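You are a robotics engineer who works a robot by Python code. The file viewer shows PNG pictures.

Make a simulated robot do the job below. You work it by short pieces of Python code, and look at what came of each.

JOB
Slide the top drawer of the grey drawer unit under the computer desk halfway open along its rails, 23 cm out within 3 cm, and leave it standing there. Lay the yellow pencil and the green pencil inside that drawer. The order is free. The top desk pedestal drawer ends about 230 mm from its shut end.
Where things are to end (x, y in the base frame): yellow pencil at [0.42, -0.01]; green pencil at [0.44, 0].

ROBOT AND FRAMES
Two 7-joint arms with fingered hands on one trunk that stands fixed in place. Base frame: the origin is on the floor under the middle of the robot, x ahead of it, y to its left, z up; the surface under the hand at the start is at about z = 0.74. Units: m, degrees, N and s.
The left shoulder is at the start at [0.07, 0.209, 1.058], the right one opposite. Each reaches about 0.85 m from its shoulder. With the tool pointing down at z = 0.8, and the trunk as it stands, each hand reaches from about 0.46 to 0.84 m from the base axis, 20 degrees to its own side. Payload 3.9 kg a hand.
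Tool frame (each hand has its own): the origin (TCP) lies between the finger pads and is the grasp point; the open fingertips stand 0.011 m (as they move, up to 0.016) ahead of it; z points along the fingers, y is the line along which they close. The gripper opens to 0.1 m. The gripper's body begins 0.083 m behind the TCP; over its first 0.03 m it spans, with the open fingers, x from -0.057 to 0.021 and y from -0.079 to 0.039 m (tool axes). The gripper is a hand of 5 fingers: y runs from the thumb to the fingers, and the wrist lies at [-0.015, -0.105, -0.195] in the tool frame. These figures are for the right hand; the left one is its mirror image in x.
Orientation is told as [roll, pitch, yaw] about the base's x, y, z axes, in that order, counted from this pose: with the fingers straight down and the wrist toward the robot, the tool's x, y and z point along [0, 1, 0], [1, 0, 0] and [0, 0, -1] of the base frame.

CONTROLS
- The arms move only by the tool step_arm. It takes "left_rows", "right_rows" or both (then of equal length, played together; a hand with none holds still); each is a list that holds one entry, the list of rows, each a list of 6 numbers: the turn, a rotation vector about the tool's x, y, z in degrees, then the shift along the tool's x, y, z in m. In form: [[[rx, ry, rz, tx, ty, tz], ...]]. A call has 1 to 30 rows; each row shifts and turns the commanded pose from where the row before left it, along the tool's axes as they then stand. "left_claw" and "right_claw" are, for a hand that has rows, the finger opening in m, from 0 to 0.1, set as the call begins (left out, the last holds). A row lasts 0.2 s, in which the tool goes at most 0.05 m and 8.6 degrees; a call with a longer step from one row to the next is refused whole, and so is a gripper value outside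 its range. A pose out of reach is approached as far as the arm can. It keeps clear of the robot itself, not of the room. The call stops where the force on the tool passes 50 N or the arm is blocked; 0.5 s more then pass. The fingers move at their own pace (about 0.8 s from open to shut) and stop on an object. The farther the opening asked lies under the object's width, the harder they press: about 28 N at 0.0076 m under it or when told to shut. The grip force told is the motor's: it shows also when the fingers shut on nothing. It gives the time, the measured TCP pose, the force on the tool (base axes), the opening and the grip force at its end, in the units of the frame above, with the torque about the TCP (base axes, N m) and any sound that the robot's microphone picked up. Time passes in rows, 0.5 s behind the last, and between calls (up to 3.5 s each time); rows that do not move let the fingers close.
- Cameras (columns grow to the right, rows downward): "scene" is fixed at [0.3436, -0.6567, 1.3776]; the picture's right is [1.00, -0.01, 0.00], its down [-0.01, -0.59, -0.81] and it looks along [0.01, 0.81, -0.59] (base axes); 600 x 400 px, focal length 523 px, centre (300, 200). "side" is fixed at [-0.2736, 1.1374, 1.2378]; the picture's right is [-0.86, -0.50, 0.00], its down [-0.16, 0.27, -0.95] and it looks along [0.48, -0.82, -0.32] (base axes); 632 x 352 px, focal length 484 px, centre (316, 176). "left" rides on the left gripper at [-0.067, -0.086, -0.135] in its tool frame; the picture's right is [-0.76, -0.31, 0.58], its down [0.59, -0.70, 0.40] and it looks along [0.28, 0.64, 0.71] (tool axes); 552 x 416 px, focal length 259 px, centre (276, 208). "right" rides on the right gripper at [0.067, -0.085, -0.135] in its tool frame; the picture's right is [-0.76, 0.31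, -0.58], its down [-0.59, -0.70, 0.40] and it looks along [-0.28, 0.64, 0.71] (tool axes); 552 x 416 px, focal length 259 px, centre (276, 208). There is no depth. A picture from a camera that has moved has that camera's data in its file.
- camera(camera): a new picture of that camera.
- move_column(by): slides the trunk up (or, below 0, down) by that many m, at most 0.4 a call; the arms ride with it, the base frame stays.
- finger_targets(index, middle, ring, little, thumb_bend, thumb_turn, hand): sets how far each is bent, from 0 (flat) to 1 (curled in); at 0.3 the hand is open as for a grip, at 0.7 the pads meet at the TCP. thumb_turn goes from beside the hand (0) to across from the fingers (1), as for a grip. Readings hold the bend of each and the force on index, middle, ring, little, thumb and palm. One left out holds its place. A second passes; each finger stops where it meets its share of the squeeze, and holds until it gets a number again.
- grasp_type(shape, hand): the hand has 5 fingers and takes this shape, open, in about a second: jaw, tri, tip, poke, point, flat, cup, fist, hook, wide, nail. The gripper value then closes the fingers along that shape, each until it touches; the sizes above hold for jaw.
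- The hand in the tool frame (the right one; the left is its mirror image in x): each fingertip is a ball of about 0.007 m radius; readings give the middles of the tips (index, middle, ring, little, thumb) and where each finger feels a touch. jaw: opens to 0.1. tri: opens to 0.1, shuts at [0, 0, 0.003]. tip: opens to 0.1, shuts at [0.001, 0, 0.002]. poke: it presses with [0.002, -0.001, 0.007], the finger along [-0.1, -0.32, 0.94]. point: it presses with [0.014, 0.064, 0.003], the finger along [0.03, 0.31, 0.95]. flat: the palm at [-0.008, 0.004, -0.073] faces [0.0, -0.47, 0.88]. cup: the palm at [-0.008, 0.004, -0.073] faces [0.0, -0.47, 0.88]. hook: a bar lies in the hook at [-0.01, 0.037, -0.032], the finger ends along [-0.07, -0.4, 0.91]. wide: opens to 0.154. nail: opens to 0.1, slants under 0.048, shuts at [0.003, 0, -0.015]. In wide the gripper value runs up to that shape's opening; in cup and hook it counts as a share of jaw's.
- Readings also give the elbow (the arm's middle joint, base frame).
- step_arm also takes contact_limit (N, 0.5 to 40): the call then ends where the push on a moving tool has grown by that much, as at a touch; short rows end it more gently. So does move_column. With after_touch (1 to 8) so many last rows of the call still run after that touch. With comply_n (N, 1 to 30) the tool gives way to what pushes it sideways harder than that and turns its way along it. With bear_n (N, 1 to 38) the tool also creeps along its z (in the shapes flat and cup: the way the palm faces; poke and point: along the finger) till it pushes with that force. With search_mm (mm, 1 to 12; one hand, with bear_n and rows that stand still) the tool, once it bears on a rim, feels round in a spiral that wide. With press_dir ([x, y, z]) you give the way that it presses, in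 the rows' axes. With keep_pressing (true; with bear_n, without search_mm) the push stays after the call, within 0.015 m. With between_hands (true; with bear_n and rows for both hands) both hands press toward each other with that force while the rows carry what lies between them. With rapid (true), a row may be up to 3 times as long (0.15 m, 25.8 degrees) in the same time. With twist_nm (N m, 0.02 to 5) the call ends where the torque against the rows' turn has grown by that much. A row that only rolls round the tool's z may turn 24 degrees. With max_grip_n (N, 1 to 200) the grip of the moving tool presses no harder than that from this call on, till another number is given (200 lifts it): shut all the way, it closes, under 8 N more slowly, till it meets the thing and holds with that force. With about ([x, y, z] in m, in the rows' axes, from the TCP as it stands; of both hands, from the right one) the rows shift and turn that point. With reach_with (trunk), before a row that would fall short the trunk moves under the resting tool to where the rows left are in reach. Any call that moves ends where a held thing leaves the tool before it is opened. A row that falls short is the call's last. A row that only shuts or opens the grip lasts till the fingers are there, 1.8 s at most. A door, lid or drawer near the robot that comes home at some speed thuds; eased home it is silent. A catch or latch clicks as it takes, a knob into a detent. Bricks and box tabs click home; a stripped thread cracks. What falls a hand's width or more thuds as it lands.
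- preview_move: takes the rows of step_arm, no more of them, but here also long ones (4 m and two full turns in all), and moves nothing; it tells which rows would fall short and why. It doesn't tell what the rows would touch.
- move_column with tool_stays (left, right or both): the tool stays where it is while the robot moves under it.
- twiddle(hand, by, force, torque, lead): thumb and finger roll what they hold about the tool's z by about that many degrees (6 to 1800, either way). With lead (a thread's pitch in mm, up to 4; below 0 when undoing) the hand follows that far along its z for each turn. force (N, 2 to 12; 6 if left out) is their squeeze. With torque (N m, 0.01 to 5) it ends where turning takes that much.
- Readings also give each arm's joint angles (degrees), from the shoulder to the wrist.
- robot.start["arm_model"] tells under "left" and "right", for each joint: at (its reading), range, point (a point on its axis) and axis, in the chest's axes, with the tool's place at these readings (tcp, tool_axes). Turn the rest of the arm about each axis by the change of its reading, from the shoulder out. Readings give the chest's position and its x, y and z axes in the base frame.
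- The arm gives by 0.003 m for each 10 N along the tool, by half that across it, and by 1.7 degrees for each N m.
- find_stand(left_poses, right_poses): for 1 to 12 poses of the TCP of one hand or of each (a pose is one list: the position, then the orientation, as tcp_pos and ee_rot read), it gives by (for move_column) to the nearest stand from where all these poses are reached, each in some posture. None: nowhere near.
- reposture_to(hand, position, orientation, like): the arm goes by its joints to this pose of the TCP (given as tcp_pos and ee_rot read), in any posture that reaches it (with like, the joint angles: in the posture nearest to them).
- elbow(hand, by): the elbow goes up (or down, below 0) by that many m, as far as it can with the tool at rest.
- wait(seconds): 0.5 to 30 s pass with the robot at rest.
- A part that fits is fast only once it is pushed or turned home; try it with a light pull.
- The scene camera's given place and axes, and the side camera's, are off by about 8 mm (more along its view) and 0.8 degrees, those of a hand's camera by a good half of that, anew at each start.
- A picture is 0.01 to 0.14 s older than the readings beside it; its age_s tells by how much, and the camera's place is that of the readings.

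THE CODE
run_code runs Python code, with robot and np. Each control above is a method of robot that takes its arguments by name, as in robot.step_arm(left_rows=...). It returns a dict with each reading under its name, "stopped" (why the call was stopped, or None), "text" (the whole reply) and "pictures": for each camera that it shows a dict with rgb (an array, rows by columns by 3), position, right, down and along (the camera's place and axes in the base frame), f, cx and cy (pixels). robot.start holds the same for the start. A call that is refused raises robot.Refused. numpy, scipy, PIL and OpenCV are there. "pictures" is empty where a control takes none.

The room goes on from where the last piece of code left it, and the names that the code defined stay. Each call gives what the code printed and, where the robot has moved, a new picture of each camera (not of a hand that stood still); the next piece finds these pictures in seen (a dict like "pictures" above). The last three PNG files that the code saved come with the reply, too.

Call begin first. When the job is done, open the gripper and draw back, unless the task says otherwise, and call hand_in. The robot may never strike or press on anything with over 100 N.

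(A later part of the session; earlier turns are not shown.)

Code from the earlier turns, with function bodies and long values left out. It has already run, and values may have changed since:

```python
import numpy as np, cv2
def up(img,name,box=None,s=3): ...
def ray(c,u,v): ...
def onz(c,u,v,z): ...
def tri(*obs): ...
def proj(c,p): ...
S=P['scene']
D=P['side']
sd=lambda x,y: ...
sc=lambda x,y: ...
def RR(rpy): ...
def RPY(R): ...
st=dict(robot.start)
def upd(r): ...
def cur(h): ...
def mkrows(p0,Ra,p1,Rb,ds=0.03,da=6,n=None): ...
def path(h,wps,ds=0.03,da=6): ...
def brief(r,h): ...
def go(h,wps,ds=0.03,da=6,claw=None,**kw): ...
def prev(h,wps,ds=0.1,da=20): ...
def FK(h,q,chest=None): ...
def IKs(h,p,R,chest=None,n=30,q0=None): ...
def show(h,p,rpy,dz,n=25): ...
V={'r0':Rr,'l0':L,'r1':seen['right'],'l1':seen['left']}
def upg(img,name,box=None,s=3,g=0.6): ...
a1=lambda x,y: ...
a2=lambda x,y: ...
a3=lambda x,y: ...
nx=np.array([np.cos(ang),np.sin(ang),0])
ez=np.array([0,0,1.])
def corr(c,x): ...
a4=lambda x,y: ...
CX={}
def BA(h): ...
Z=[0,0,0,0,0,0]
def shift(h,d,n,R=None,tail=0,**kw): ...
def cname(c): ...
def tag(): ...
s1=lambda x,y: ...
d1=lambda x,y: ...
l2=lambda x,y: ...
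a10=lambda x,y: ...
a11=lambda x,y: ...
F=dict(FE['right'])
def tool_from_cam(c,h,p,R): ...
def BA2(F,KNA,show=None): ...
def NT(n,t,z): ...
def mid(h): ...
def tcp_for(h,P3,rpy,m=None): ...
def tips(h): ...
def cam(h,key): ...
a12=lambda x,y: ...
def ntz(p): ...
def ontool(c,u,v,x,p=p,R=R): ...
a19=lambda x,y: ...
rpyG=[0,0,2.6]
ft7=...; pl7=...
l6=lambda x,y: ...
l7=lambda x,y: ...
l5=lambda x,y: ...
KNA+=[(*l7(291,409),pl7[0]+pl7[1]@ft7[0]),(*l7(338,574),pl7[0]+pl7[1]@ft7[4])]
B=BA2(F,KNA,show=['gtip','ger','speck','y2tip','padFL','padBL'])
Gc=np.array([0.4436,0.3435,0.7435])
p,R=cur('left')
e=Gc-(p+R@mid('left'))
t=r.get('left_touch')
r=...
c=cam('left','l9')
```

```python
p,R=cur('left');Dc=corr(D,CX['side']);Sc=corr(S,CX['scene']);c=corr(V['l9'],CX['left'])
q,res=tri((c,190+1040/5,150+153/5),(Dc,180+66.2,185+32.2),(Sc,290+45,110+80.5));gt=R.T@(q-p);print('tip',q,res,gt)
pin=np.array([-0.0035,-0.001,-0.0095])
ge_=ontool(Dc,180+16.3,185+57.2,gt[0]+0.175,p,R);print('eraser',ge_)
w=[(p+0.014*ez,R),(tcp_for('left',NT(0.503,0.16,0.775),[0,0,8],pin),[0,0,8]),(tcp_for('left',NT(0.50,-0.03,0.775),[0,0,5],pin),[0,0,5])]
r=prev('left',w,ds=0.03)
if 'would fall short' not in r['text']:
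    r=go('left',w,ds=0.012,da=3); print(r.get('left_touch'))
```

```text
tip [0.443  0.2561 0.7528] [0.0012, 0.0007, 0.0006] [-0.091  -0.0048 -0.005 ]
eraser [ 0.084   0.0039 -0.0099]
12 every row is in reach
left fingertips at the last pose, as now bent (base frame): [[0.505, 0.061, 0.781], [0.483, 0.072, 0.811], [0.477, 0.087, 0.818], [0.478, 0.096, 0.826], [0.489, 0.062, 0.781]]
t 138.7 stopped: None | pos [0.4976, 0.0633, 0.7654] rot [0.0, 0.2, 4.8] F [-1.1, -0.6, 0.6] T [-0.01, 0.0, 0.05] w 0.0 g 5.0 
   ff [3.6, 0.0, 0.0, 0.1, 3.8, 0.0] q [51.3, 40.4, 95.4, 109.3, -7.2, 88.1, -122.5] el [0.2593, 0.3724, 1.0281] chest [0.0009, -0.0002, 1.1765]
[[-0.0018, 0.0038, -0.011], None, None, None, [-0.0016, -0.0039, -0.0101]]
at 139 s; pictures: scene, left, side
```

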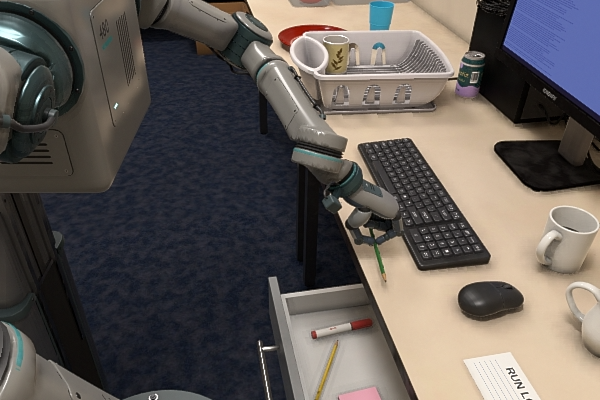

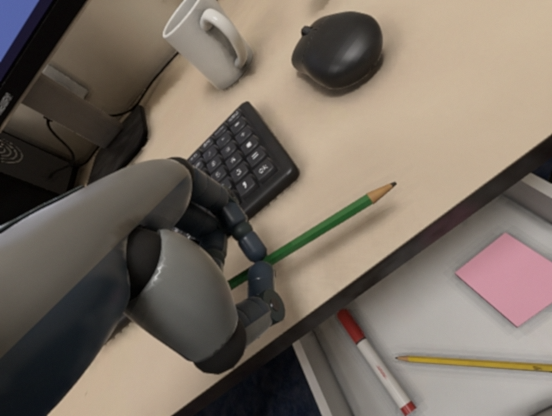

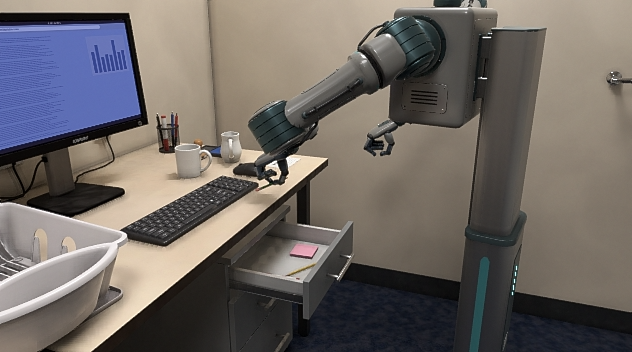

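```python
mG=np.array([-0.0035,-0.0005,-0.008]); rpyQ=[-1.5,12,-17.7]
w=[(tcp_for('left',NT(0.42,-0.06,0.775),[0,3,0],mG),[0,3,0]),(tcp_for('left',NT(0.39,-0.08,0.76),rpyQ,mG),rpyQ)]
r=prev('left',w,ds=0.015,da=4)
if 'would fall short' not in r['text']:
    r=go('left',w,ds=0.012,da=3); print(r.get('left_touch'))
    print('arm points n,t,z',[ntz(x) for x in FK('left',st['left_joint angles'])[2][3:]])
```

```text
11 every row is in reach
left fingertips at the last pose, as now bent (base frame): [[0.406, -0.009, 0.766], [0.396, 0.008, 0.799], [0.398, 0.023, 0.807], [0.405, 0.031, 0.814], [0.392, -0.003, 0.768]]
t 142.1 stopped: None | pos [0.3989, -0.0031, 0.7507] rot [-1.7, 11.7, -17.7] F [-0.1, -0.1, -1.1] T [-0.01, 0.01, -0.04] w 0.0 g 5.3 
   ff [3.8, 0.0, 0.1, 0.1, 3.8, 0.0] q [50.2, 37.0, 91.8, 115.0, 4.4, 84.6, -136.6] el [0.2615, 0.3575, 1.0179] chest [0.0008, -0.0002, 1.1761]
[[-0.0017, 0.0032, -0.0112], None, None, None, [-0.0015, -0.0044, -0.0106]]
arm points n,t,z [array([0.3228, 0.3045, 1.0181]), array([0.3458, 0.1993, 0.9879]), array([ 0.3449, -0.0284,  0.9624]), array([ 0.3651, -0.0406,  0.9128])]
at 142 s; pictures: scene, left, side
```

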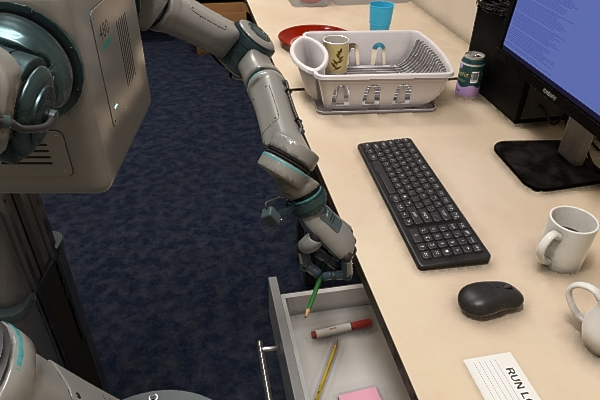

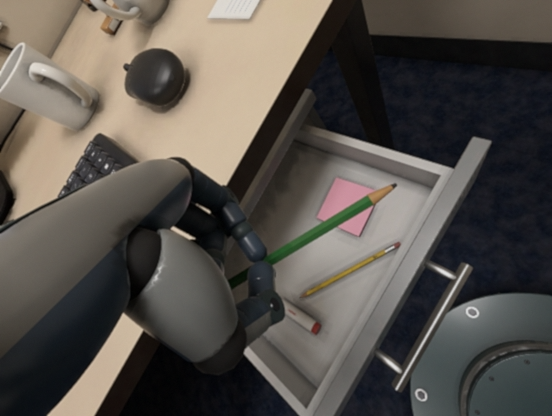

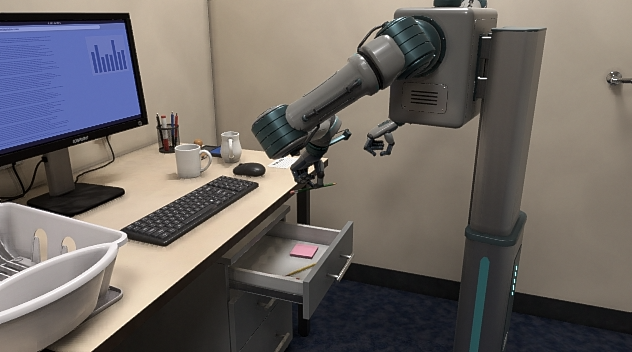

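```python
V['l10']=seen['left'];V['l10']['n']='left'
r=upd(robot.move_column(by=-0.18,contact_limit=6)); brief(r,'left'); print(r.get('left_touch'))
if not r['stopped']:
    r=go('left',[(tcp_for('left',NT(0.4356,-0.0845,0.53),rpyQ,mG),rpyQ)],ds=0.008,contact_limit=4); print(r.get('left_touch'))
print('arm points n,t,z',[ntz(x) for x in FK('left',st['left_joint angles'])[2][3:]])
c=cam('left','l11'); upg(c['rgb'],'a.png',None,2,0.8)
V['d4']=robot.camera(camera='side')['pictures']['side']; up(V['d4']['rgb'],'b.png',(240,180,370,310),8)
V['s4']=robot.camera(camera='scene')['pictures']['scene']; up(V['s4']['rgb'],'c.png',(250,220,430,400),6)
```

```text
t 153.8 stopped: None | pos [0.3984, -0.0025, 0.5703] rot [-1.2, 11.9, -17.4] F [0.0, 0.1, 0.8] T [0.04, 0.02, 0.02] w 0.0 g 5.3 
   ff [4.2, 0.1, 0.1, 0.1, 3.9, 0.0] q [49.6, 36.8, 92.1, 114.6, 3.8, 85.1, -137.2] el [0.2622, 0.3553, 0.835] chest [-0.0001, -0.0011, 0.9975]
[[-0.0021, 0.003, -0.0097], None, None, None, [-0.0011, -0.004, -0.0083]]
t 156.8 stopped: None | pos [0.4436, -0.0014, 0.5219] rot [-1.6, 11.8, -17.5] F [0.0, 0.3, -0.4] T [-0.03, 0.02, 0.02] w 0.0 g 4.8 
   ff [4.2, 0.0, 0.0, 0.0, 4.1, 0.0] q [47.5, 32.5, 93.6, 100.5, 8.5, 74.2, -139.1] el [0.2595, 0.3357, 0.8236] chest [-0.0004, 0.0004, 0.9956]
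[[-0.0013, 0.0024, -0.0107], None, None, None, [-0.0012, -0.0037, -0.0088]]
arm points n,t,z [array([0.3191, 0.2855, 0.8221]), array([0.3568, 0.1884, 0.7815]), array([ 0.3896, -0.0333,  0.734 ]), array([ 0.4096, -0.0455,  0.6843])]
at 157 s; pictures: scene, right, left, side, a.png, b.png, c.png
```

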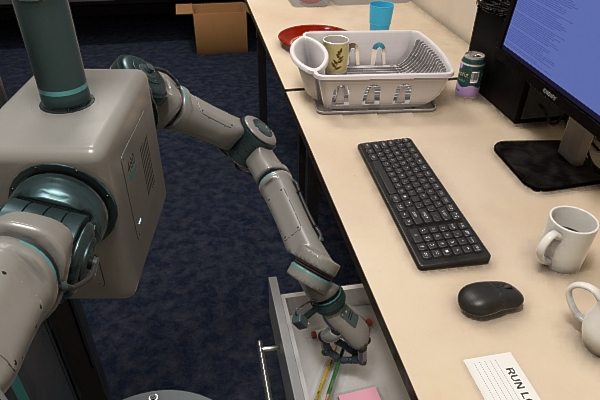

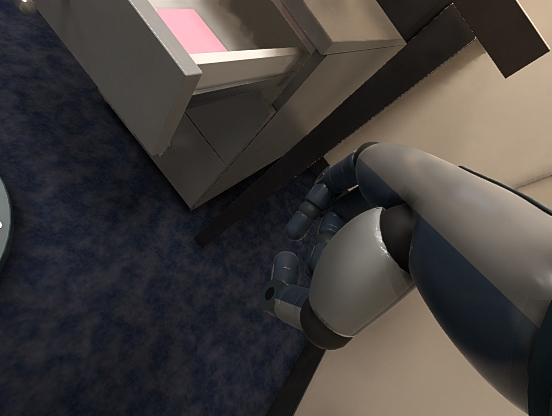

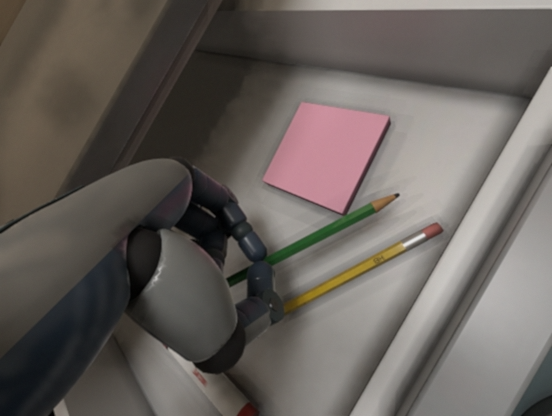

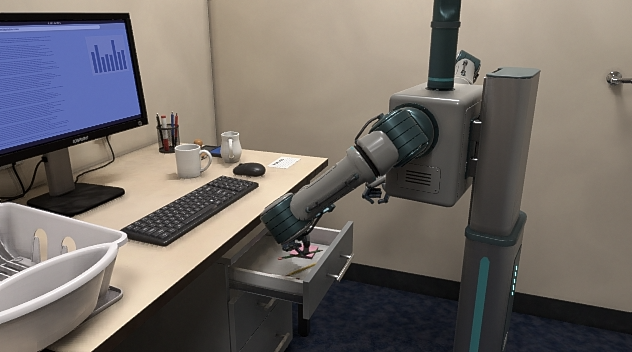

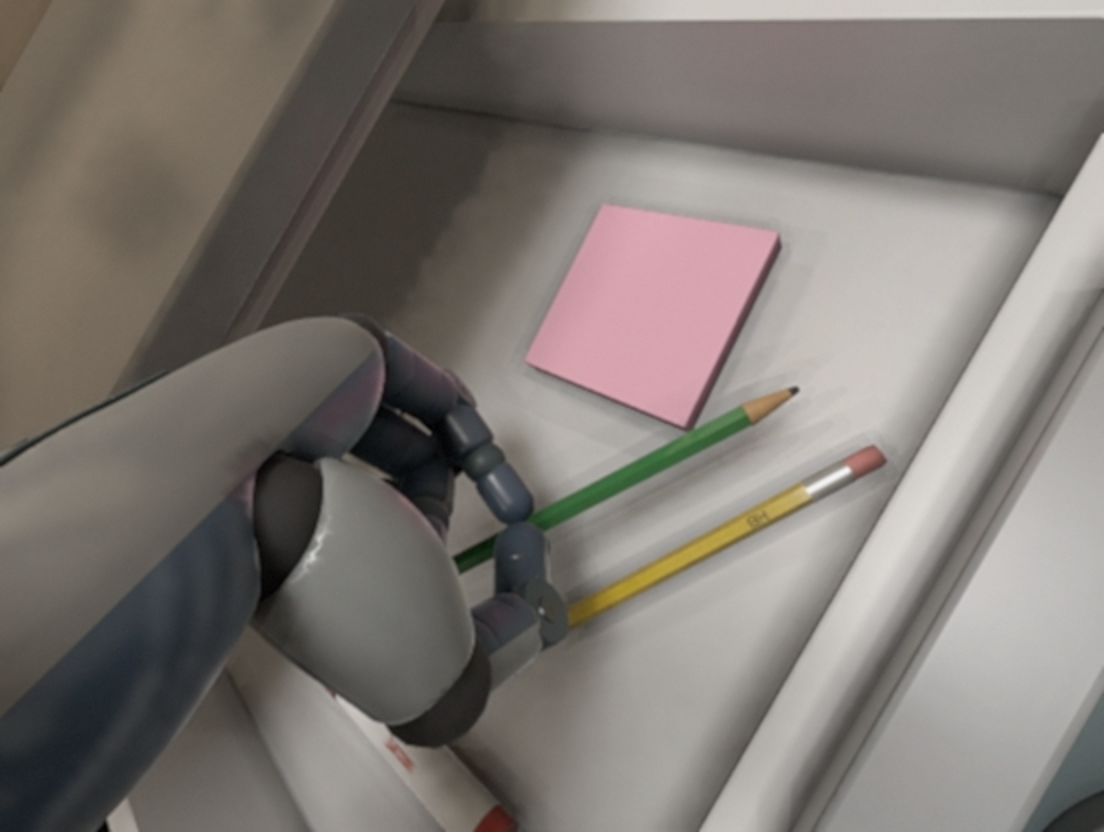

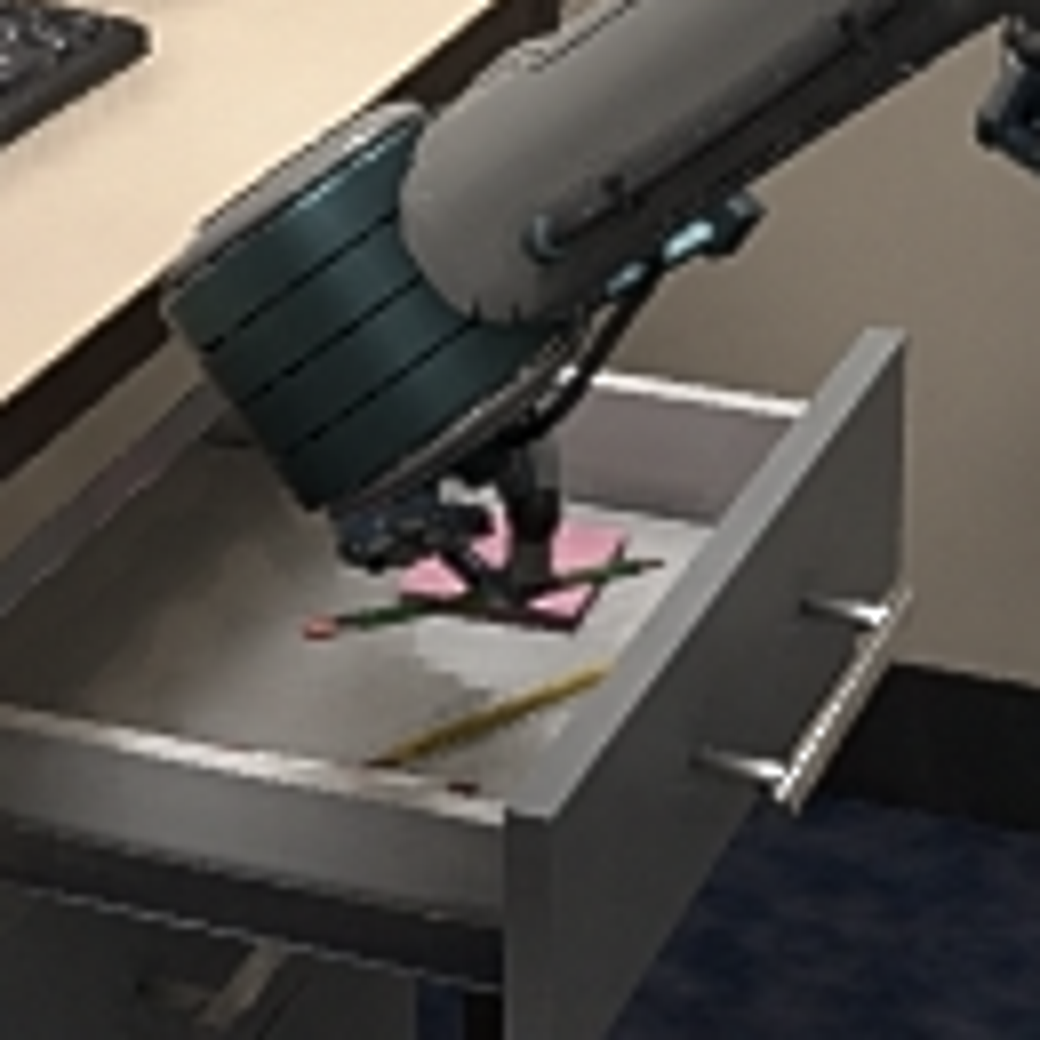

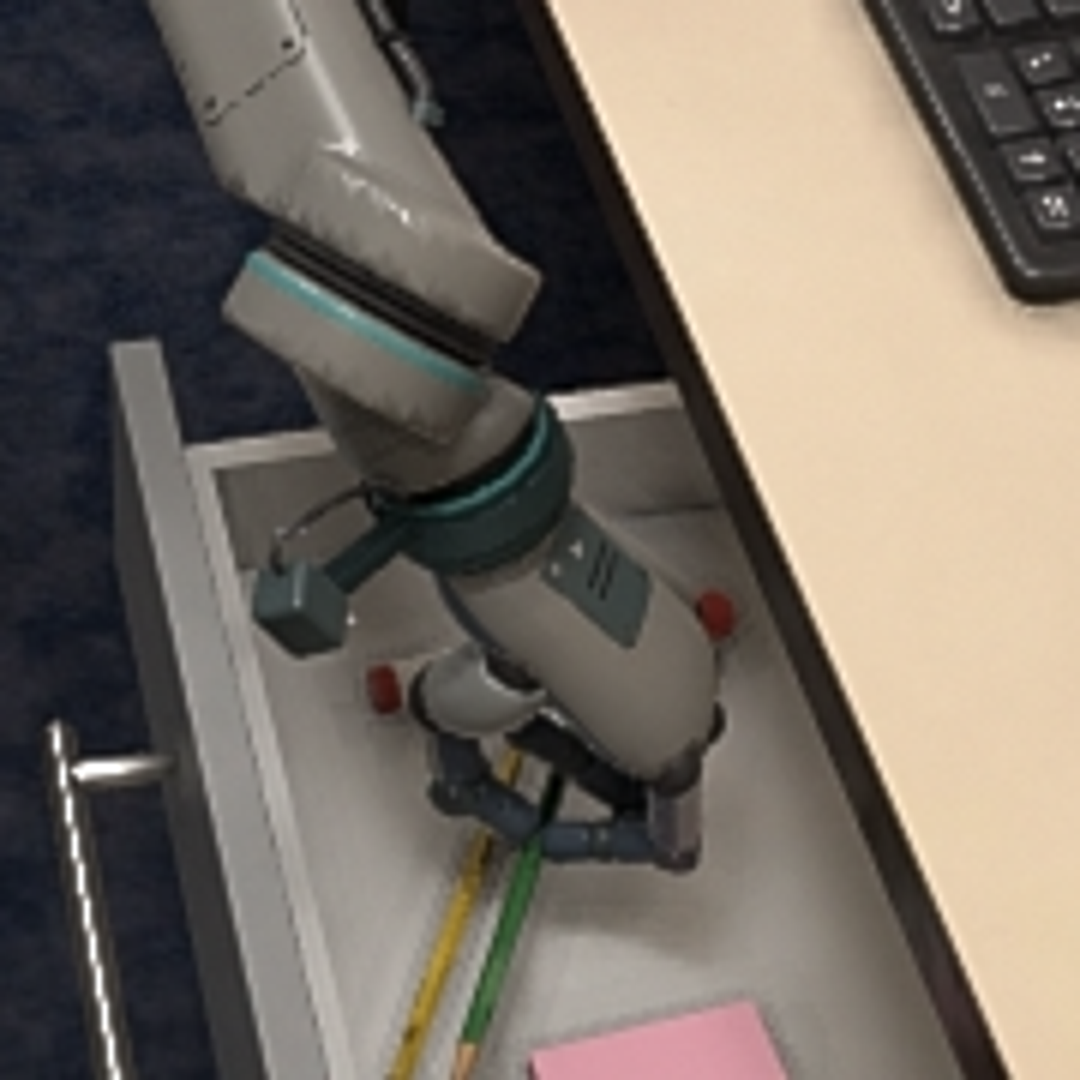

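```python
p,R=cur('left');c=corr(V['l11'],CX['left'])
q,res=tri((c,799/2,388/2),(Dc,240+662/8,180+563/8));gt=R.T@(q-p);print('tip',ntz(q),res,gt)
e=ontool(Dc,240+305/8,180+630/8,gt[0]+0.1745,p,R);print('eraser',ntz(p+R@e),e)
print('pad corner',ntz(onz(c,687/2,424/2,0.497)),'yellow eraser',ntz(onz(c,884/2,455/2,0.4925)),'yellow mid',ntz(onz(c,572/2,617/2,0.4925)))
```

```text
tip [ 0.3917 -0.1604  0.5143] [0.0008, 0.0008] [-0.0895 -0.0007  0.0104]
eraser [ 0.4795 -0.0084  0.5447] [ 0.085  -0.0009 -0.0255]
pad corner [ 0.423  -0.1386  0.497 ] yellow eraser [ 0.3669 -0.1564  0.4925] yellow mid [ 0.4266 -0.0578  0.4925]
at 157 s; pictures: none, as the robot has not moved
```

```python
rpyQ2=[-6.5,12,-17.7]
r=go('left',[(tcp_for('left',NT(0.4375,-0.085,0.505),rpyQ2,mG),rpyQ2)],ds=0.004,da=1.5,contact_limit=3); print(r.get('left_touch'));tips('left')
if not r['stopped']:
    r=shift('left',-0.016*ez,16,contact_limit=1.8); tips('left'); print(r.get('left_touch'))
c=cam('left','l12'); upg(c['rgb'],'a.png',None,2,0.8)
V['s5']=robot.camera(camera='scene')['pictures']['scene']; up(V['s5']['rgb'],'c.png',(280,300,400,400),9)
```

```text
t 158.7 stopped: None | pos [0.4431, -0.0006, 0.4968] rot [-6.6, 12.0, -18.0] F [-0.1, 0.2, 0.4] T [-0.04, 0.0, 0.04] w 0.0 g 4.8 
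   ff [4.3, 0.1, 0.0, 0.0, 3.9, 0.0] q [43.1, 33.0, 96.2, 96.3, 12.4, 65.1, -138.5] el [0.2497, 0.342, 0.81] chest [-0.0006, 0.0004, 0.9954]
[[-0.002, 0.0027, -0.0096], None, None, None, [-0.0017, -0.0041, -0.0085]]
   index [ 0.4505 -0.0052  0.5112] n,t 0.442 -0.0872
   thumb [0.4372 0.0004 0.5133] n,t 0.43 -0.0793
t 161.9 stopped: stopped in row 14 (left hand): the force on the tool changed by as much as was asked; the commanded pose now lies on the row's line, as far along as the tool got | pos [0.4444, -0.0009, 0.4852] rot [-6.7, 12.0, -18.0] F [-0.2, 0.3, 0.1] T [0.01, 0.0, -0.02] w 0.0 g 4.3 
   ff [3.8, 0.0, 0.1, 0.0, 3.7, 0.0] q [42.6, 32.1, 95.7, 94.1, 12.5, 63.2, -137.9] el [0.2487, 0.3373, 0.8087] chest [-0.0006, 0.0004, 0.9954]
   index [ 0.4518 -0.0055  0.4996] n,t 0.4433 -0.0877
   thumb [ 0.4388 -0.0011  0.5027] n,t 0.4312 -0.0811
[[-0.002, 0.0032, -0.0111], None, None, None, [-0.0018, -0.0036, -0.0089]]
at 162 s; pictures: scene, left, side, a.png, c.png
```

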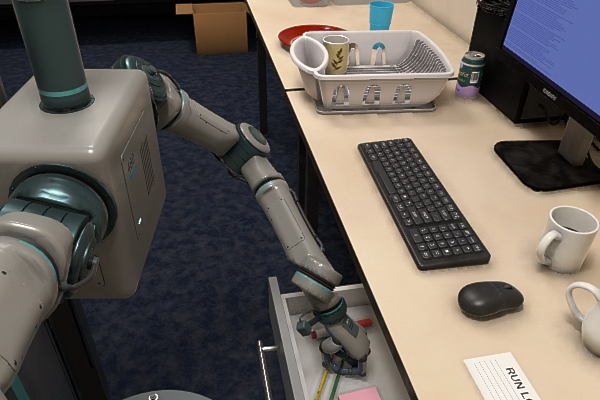

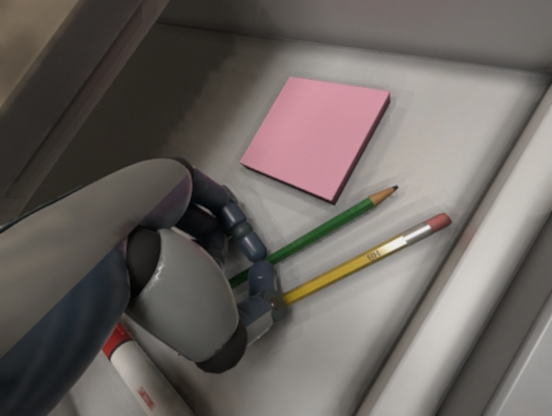

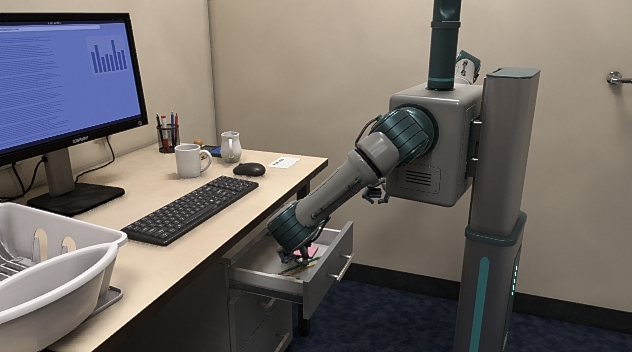

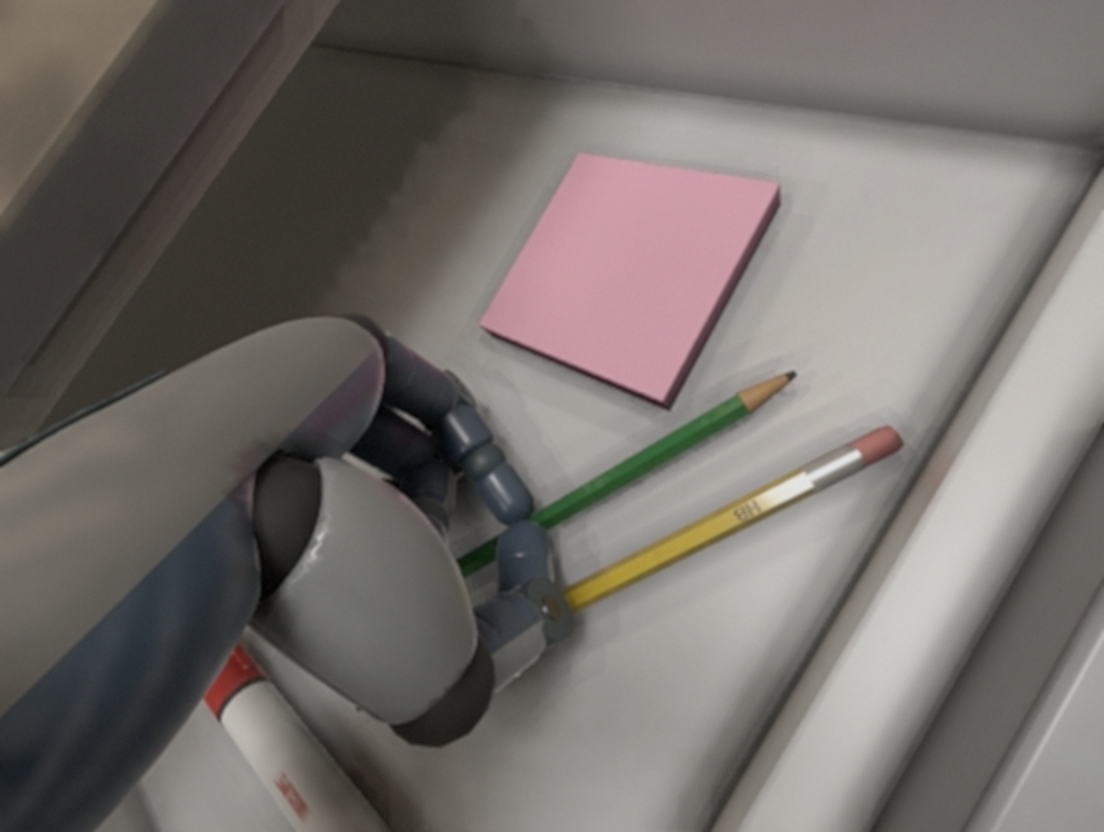

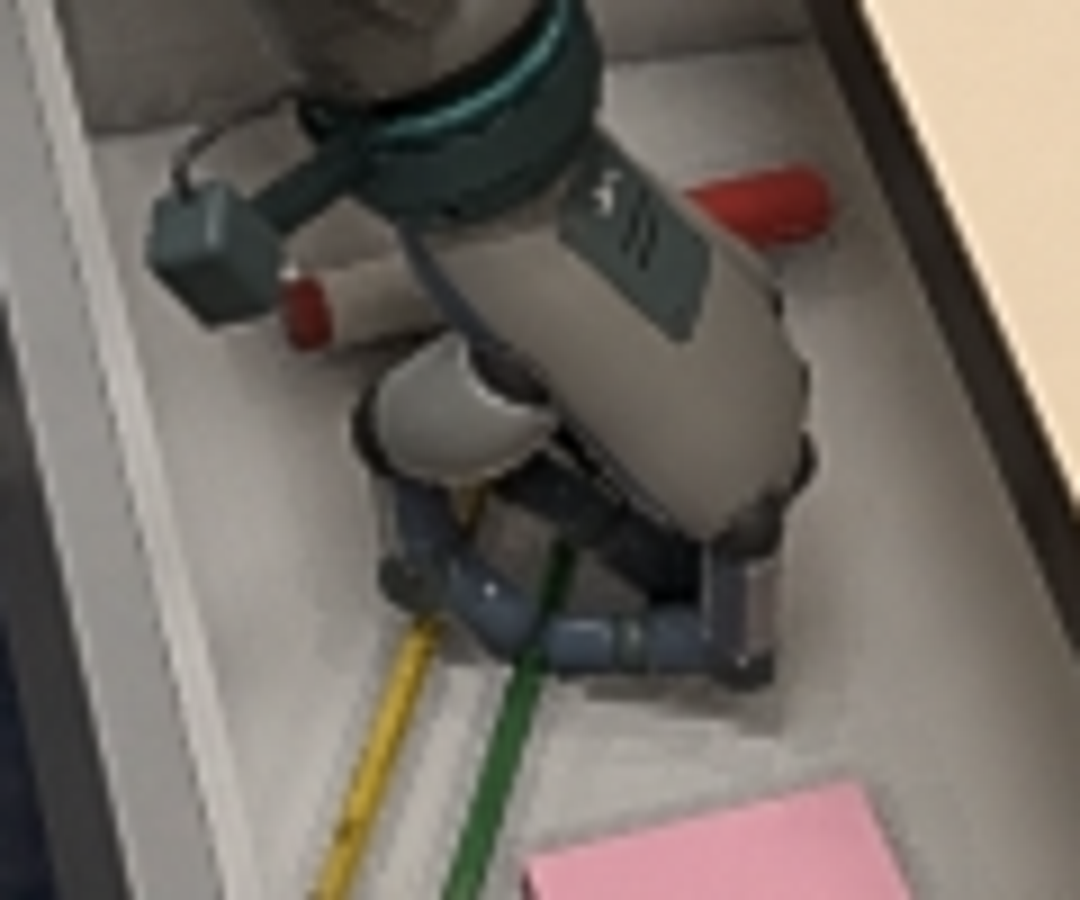

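```python
r=upd(robot.step_arm(left_rows=[[Z]*5],left_claw=0.010)); brief(r,'left'); print(r.get('left_touch'))
r=shift('left',0.03*ez,8,contact_limit=5); print(r.get('left_touch'))
c=cam('left','l13'); upg(c['rgb'],'a.png',None,2,0.8)
```

```text
t 163.7 stopped: None | pos [0.4444, -0.001, 0.4856] rot [-6.7, 11.9, -18.0] F [-1.2, 0.3, 1.8] T [-0.03, -0.03, 0.0] w 0.0103 g 0.0 
   ff [1.8, 0.0, 0.1, 0.0, 0.1, 0.1] q [42.6, 32.1, 95.7, 94.2, 12.5, 63.2, -137.9] el [0.2487, 0.3373, 0.8087] chest [-0.0007, 0.0004, 0.9954]
[[-0.0072, 0.0111, -0.0075], None, None, None, None]
t 165.7 stopped: None | pos [0.4448, 0.001, 0.5161] rot [-6.7, 12.0, -17.9] F [1.1, 0.3, 0.1] T [0.0, -0.03, 0.0] w 0.0103 g 0.1 
   ff [0.0, 0.0, 0.0, 0.0, 0.1, 0.0] q [45.9, 34.6, 95.1, 99.7, 13.6, 67.3, -138.0] el [0.2534, 0.3508, 0.8219] chest [-0.0005, 0.0004, 0.9954]
None
at 166 s; pictures: scene, left, side, a.png
```

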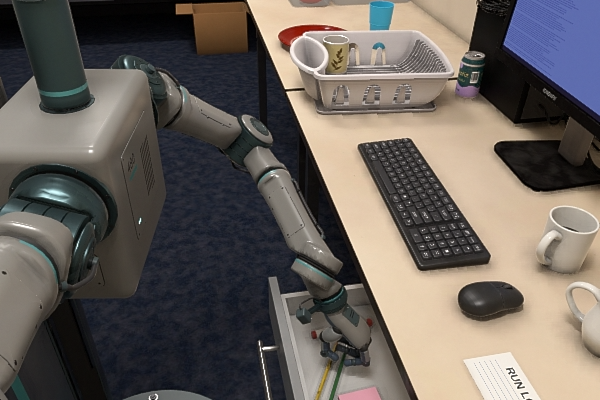

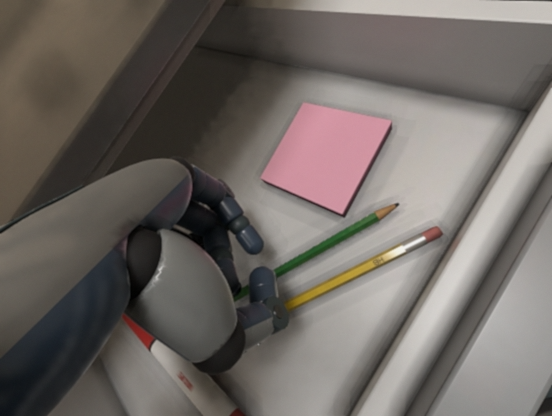

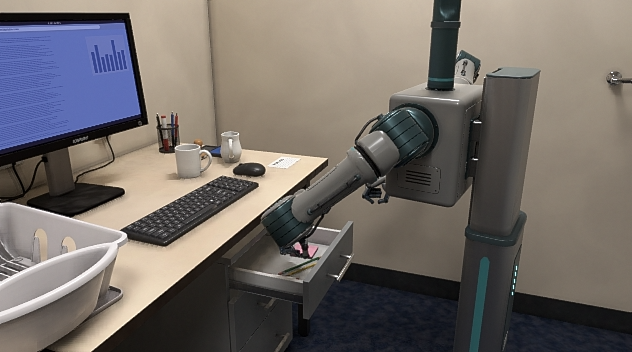

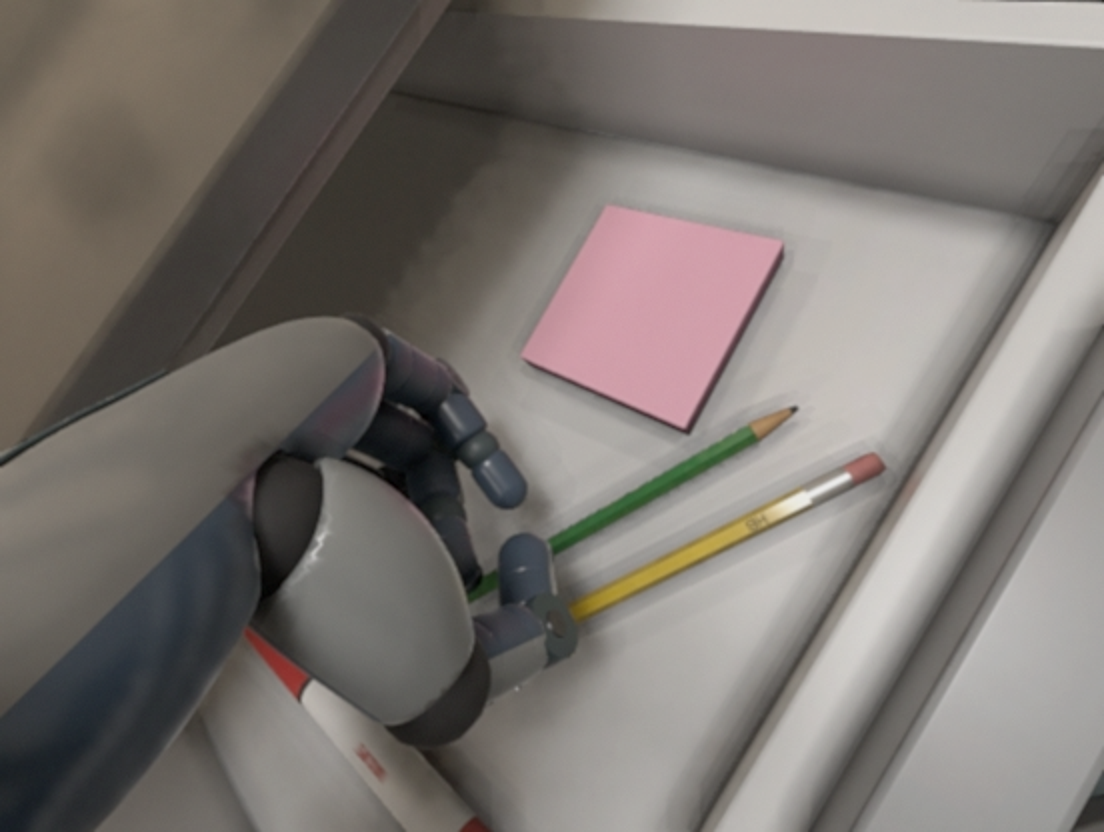

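```python
r=go('left',[(tcp_for('left',NT(0.39,-0.07,0.58),rpyQ,mG),rpyQ)],ds=0.01,da=2,contact_limit=5)
if not r['stopped']:
    r=upd(robot.move_column(by=0.18)); brief(r,'left')
    w=[([0.36,0.14,0.82],[0,12,-25])]
    r=prev('left',w,ds=0.03)
    if 'would fall short' not in r['text']:
        r=go('left',w,ds=0.02)
c=cam('left','l14'); upg(c['rgb'],'a.png',None,2,0.8)
c=cam('right','r25'); upg(c['rgb'],'b.png',(0,0,280,230),4,0.8)
V['s6']=robot.camera(camera='scene')['pictures']['scene']; up(V['s6']['rgb'],'c.png',(240,220,420,400),6)
```

```text
t 169.1 stopped: None | pos [0.3977, 0.0038, 0.5716] rot [-1.8, 12.3, -18.0] F [0.0, 0.1, -0.7] T [0.02, 0.0, -0.02] w 0.0103 g 0.0 
   ff [0.1, 0.0, 0.0, 0.0, 0.1, 0.0] q [50.6, 38.5, 91.8, 115.8, 6.0, 83.9, -137.3] el [0.2597, 0.3621, 0.8402] chest [-0.0005, 0.0004, 0.9953]
t 171.9 stopped: None | pos [0.3955, 0.004, 0.7514] rot [-1.8, 12.3, -18.0] F [-0.3, -0.1, 0.1] T [0.0, -0.04, 0.04] w 0.0103 g 0.0 
   ff [0.1, 0.1, 0.0, 0.0, 0.0, 0.0] q [50.8, 38.5, 91.7, 115.9, 6.1, 84.0, -137.4] el [0.2595, 0.3673, 1.0175] chest [0.0009, -0.0011, 1.1743]
6 every row is in reach
left fingertips at the last pose, as now bent (base frame): [[0.374, 0.13, 0.832], [0.36, 0.149, 0.855], [0.363, 0.164, 0.864], [0.369, 0.171, 0.872], [0.351, 0.141, 0.838]]
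t 173.9 stopped: None | pos [0.3625, 0.1379, 0.8189] rot [0.3, 11.5, -24.7] F [0.4, 0.5, -0.6] T [-0.01, -0.03, -0.01] w 0.0103 g 0.0 
   ff [0.0, 0.0, 0.0, 0.0, 0.0, 0.1] q [53.5, 72.1, 95.5, 138.3, 20.5, 72.9, -149.9] el [0.1643, 0.4743, 1.1089] chest [-0.0002, 0.0001, 1.1764]
at 174 s; pictures: scene, right, left, side, a.png, b.png, c.png
```

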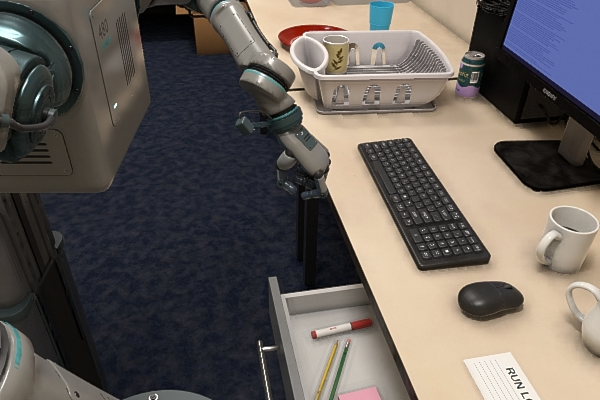

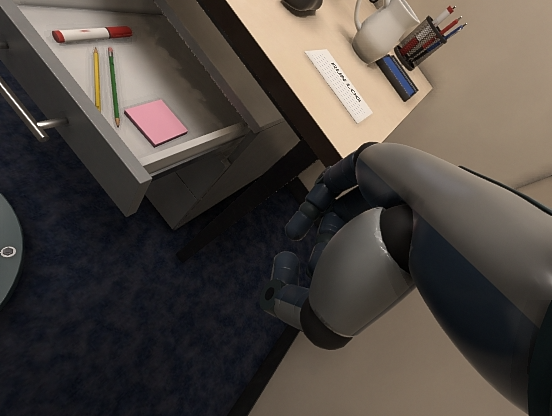

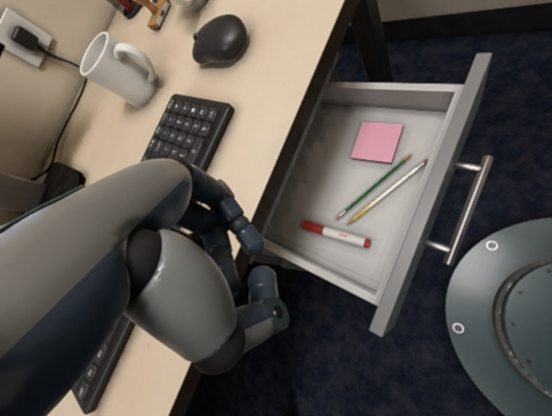

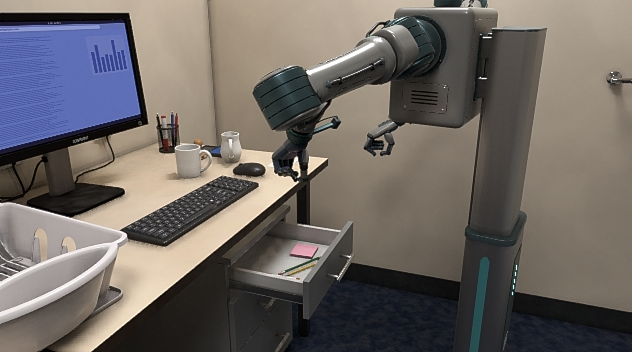

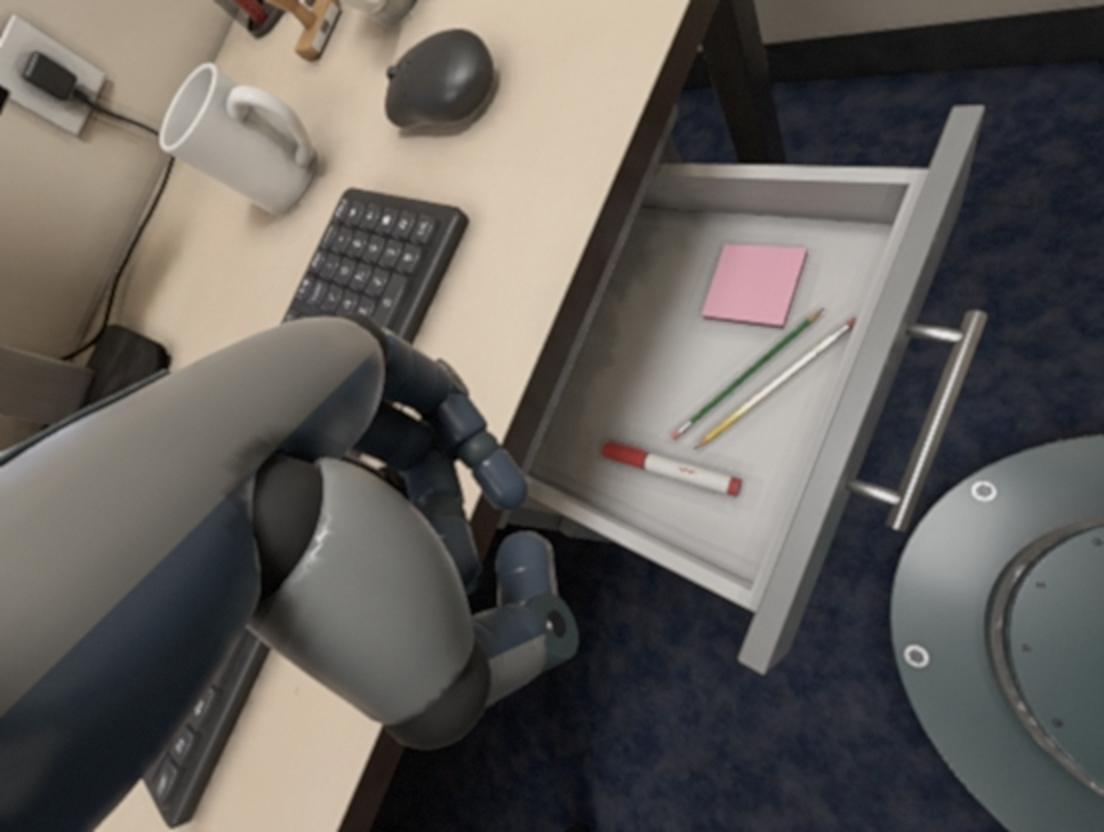

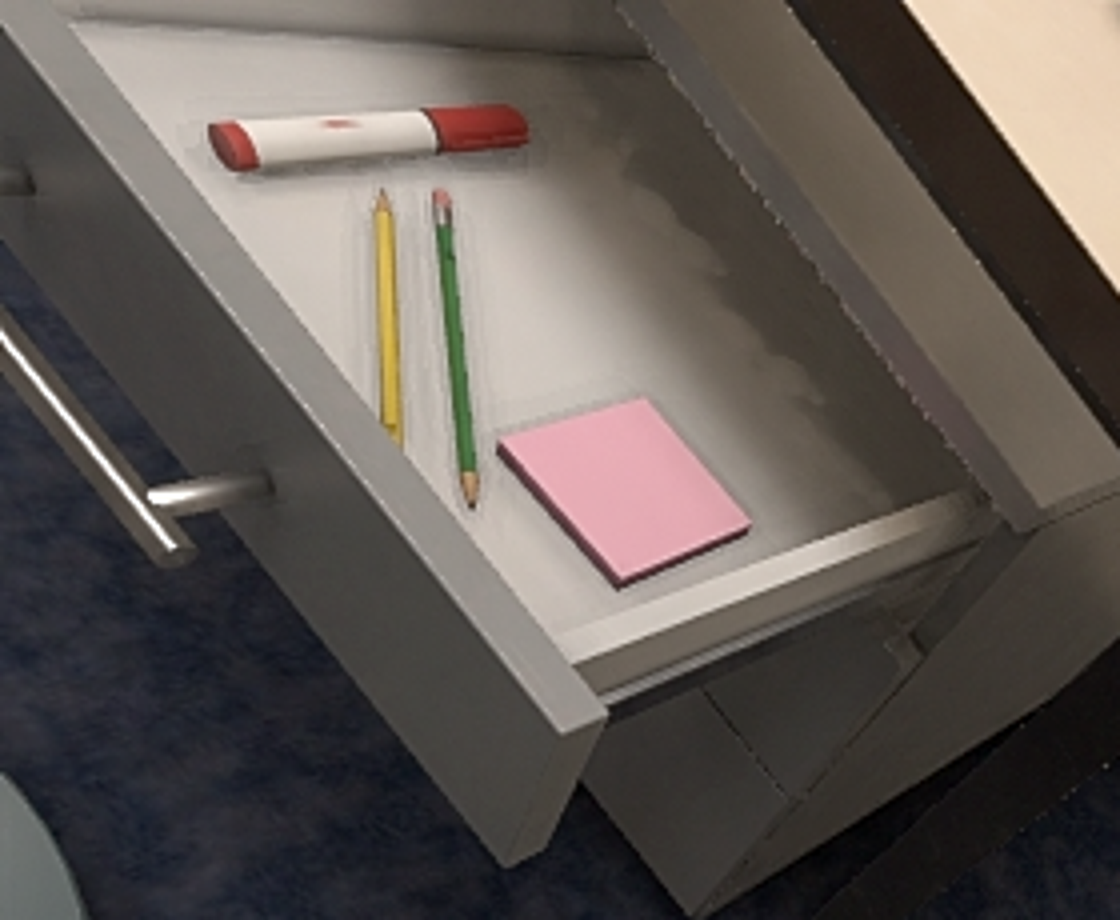

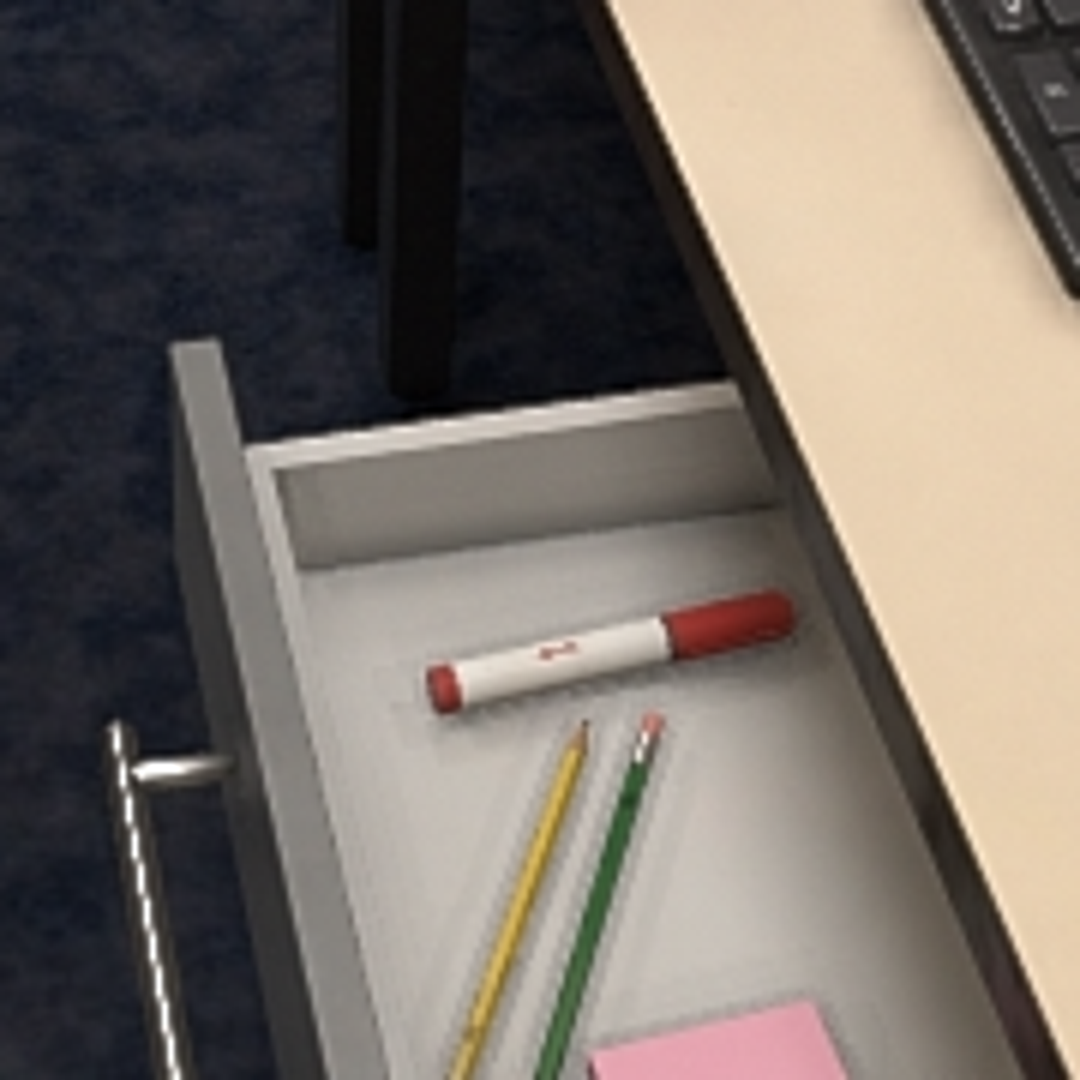

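```python
cl=corr(V['l14'],CX['left']);cr=corr(V['r25'],CX['right'])
g1=tri((cl,823/2,309/2),(cr,473/4,509/4));g2=tri((cl,673/2,437/2),(cr,441/4,190/4),(Sc,240+654/6,220+714/6))
y1=tri((cl,696/2,448/2),(cr,383/4,187/4),(Sc,240+587/6,220+720/6));y2=onz(cl,854/2,321/2,0.492)
print('green',g1,g2,(g1[0]+g2[0])/2);print('yellow',y1,y2,(y1[0]+y2)/2)
hl=tri((cl,897/2,525/2),(Sc,240+119/6,220+722/6));print('handle',hl,'travel',(B['h1L']-hl[0])@nx)
for h in ('left','right'):
    r=upd(robot.grasp_type(shape='jaw',hand=h))
r=upd(robot.step_arm(left_rows=[[Z]*4],right_rows=[[Z]*4],left_claw=0.1,right_claw=0.1));brief(r,'left');brief(r,'right')
r=upd(robot.wait(seconds=2))
```

```text
green (array([ 0.4171, -0.0865,  0.4903]), [0.0, 0.0]) (array([0.4732, 0.0779, 0.4933]), [0.0007, 0.0013, 0.0014]) [ 0.4452 -0.0043  0.4918]
yellow (array([0.4489, 0.0761, 0.4929]), [0.0011, 0.0017, 0.0019]) [ 0.3892 -0.0847  0.492 ] [ 0.419  -0.0043  0.4924]
handle (array([0.2854, 0.0536, 0.5179]), [0.0008, 0.0008]) travel 0.23085613193134974
t 176.6 stopped: None | pos [0.3629, 0.1376, 0.8187] rot [0.3, 11.6, -24.7] F [0.7, 0.1, -0.3] T [0.02, -0.02, 0.01] w 0.0992 g 0.1 
   ff [0.0, 0.0, 0.0, 0.1, 0.0, 0.0] q [53.6, 72.0, 95.5, 138.2, 20.5, 73.0, -149.9] el [0.1676, 0.4729, 1.108] chest [0.0001, 0.0, 1.1764]
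t 176.6 stopped: None | pos [0.3598, -0.3788, 0.7628] rot [0.3, 0.1, 29.7] F [-0.2, 0.0, -0.4] T [-0.01, -0.03, 0.0] w 0.0999 g 0.0 
   ff [0.0, 0.0, 0.1, 0.0, 0.0, 0.0] q [-18.5, 112.1, 140.3, 116.4, 66.3, -10.5, -160.0] el [0.1223, -0.4819, 1.2541] chest [0.0001, 0.0, 1.1764]
at 179 s; pictures: scene, right, left, side
```

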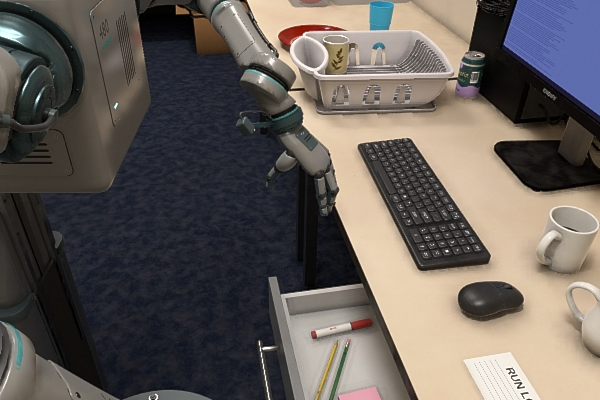

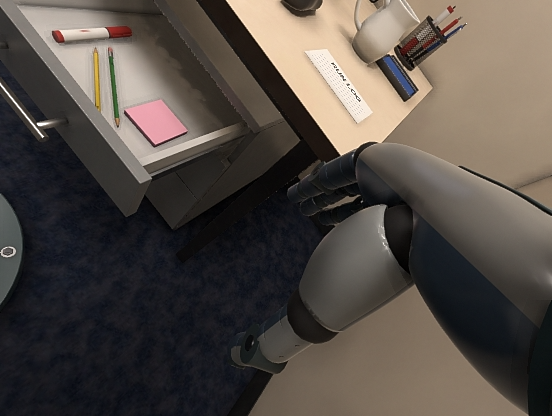

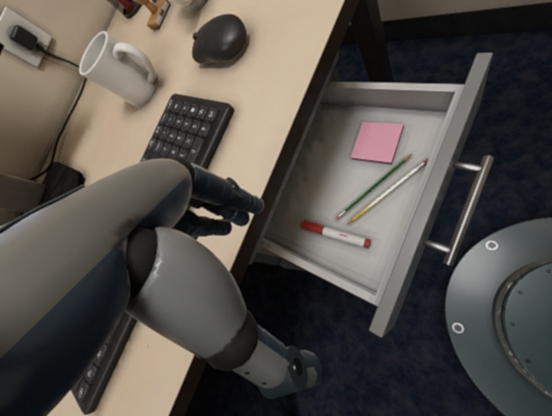

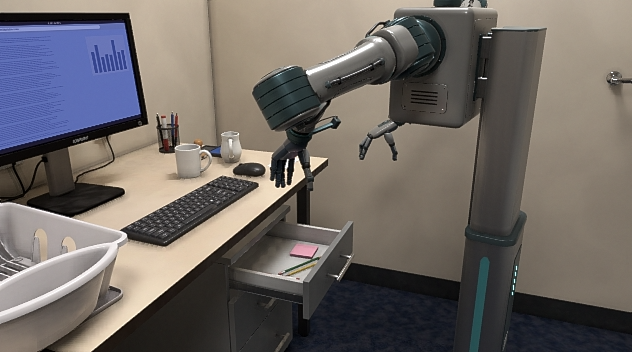

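Request:
hand_in()

```text
Handed in.
```

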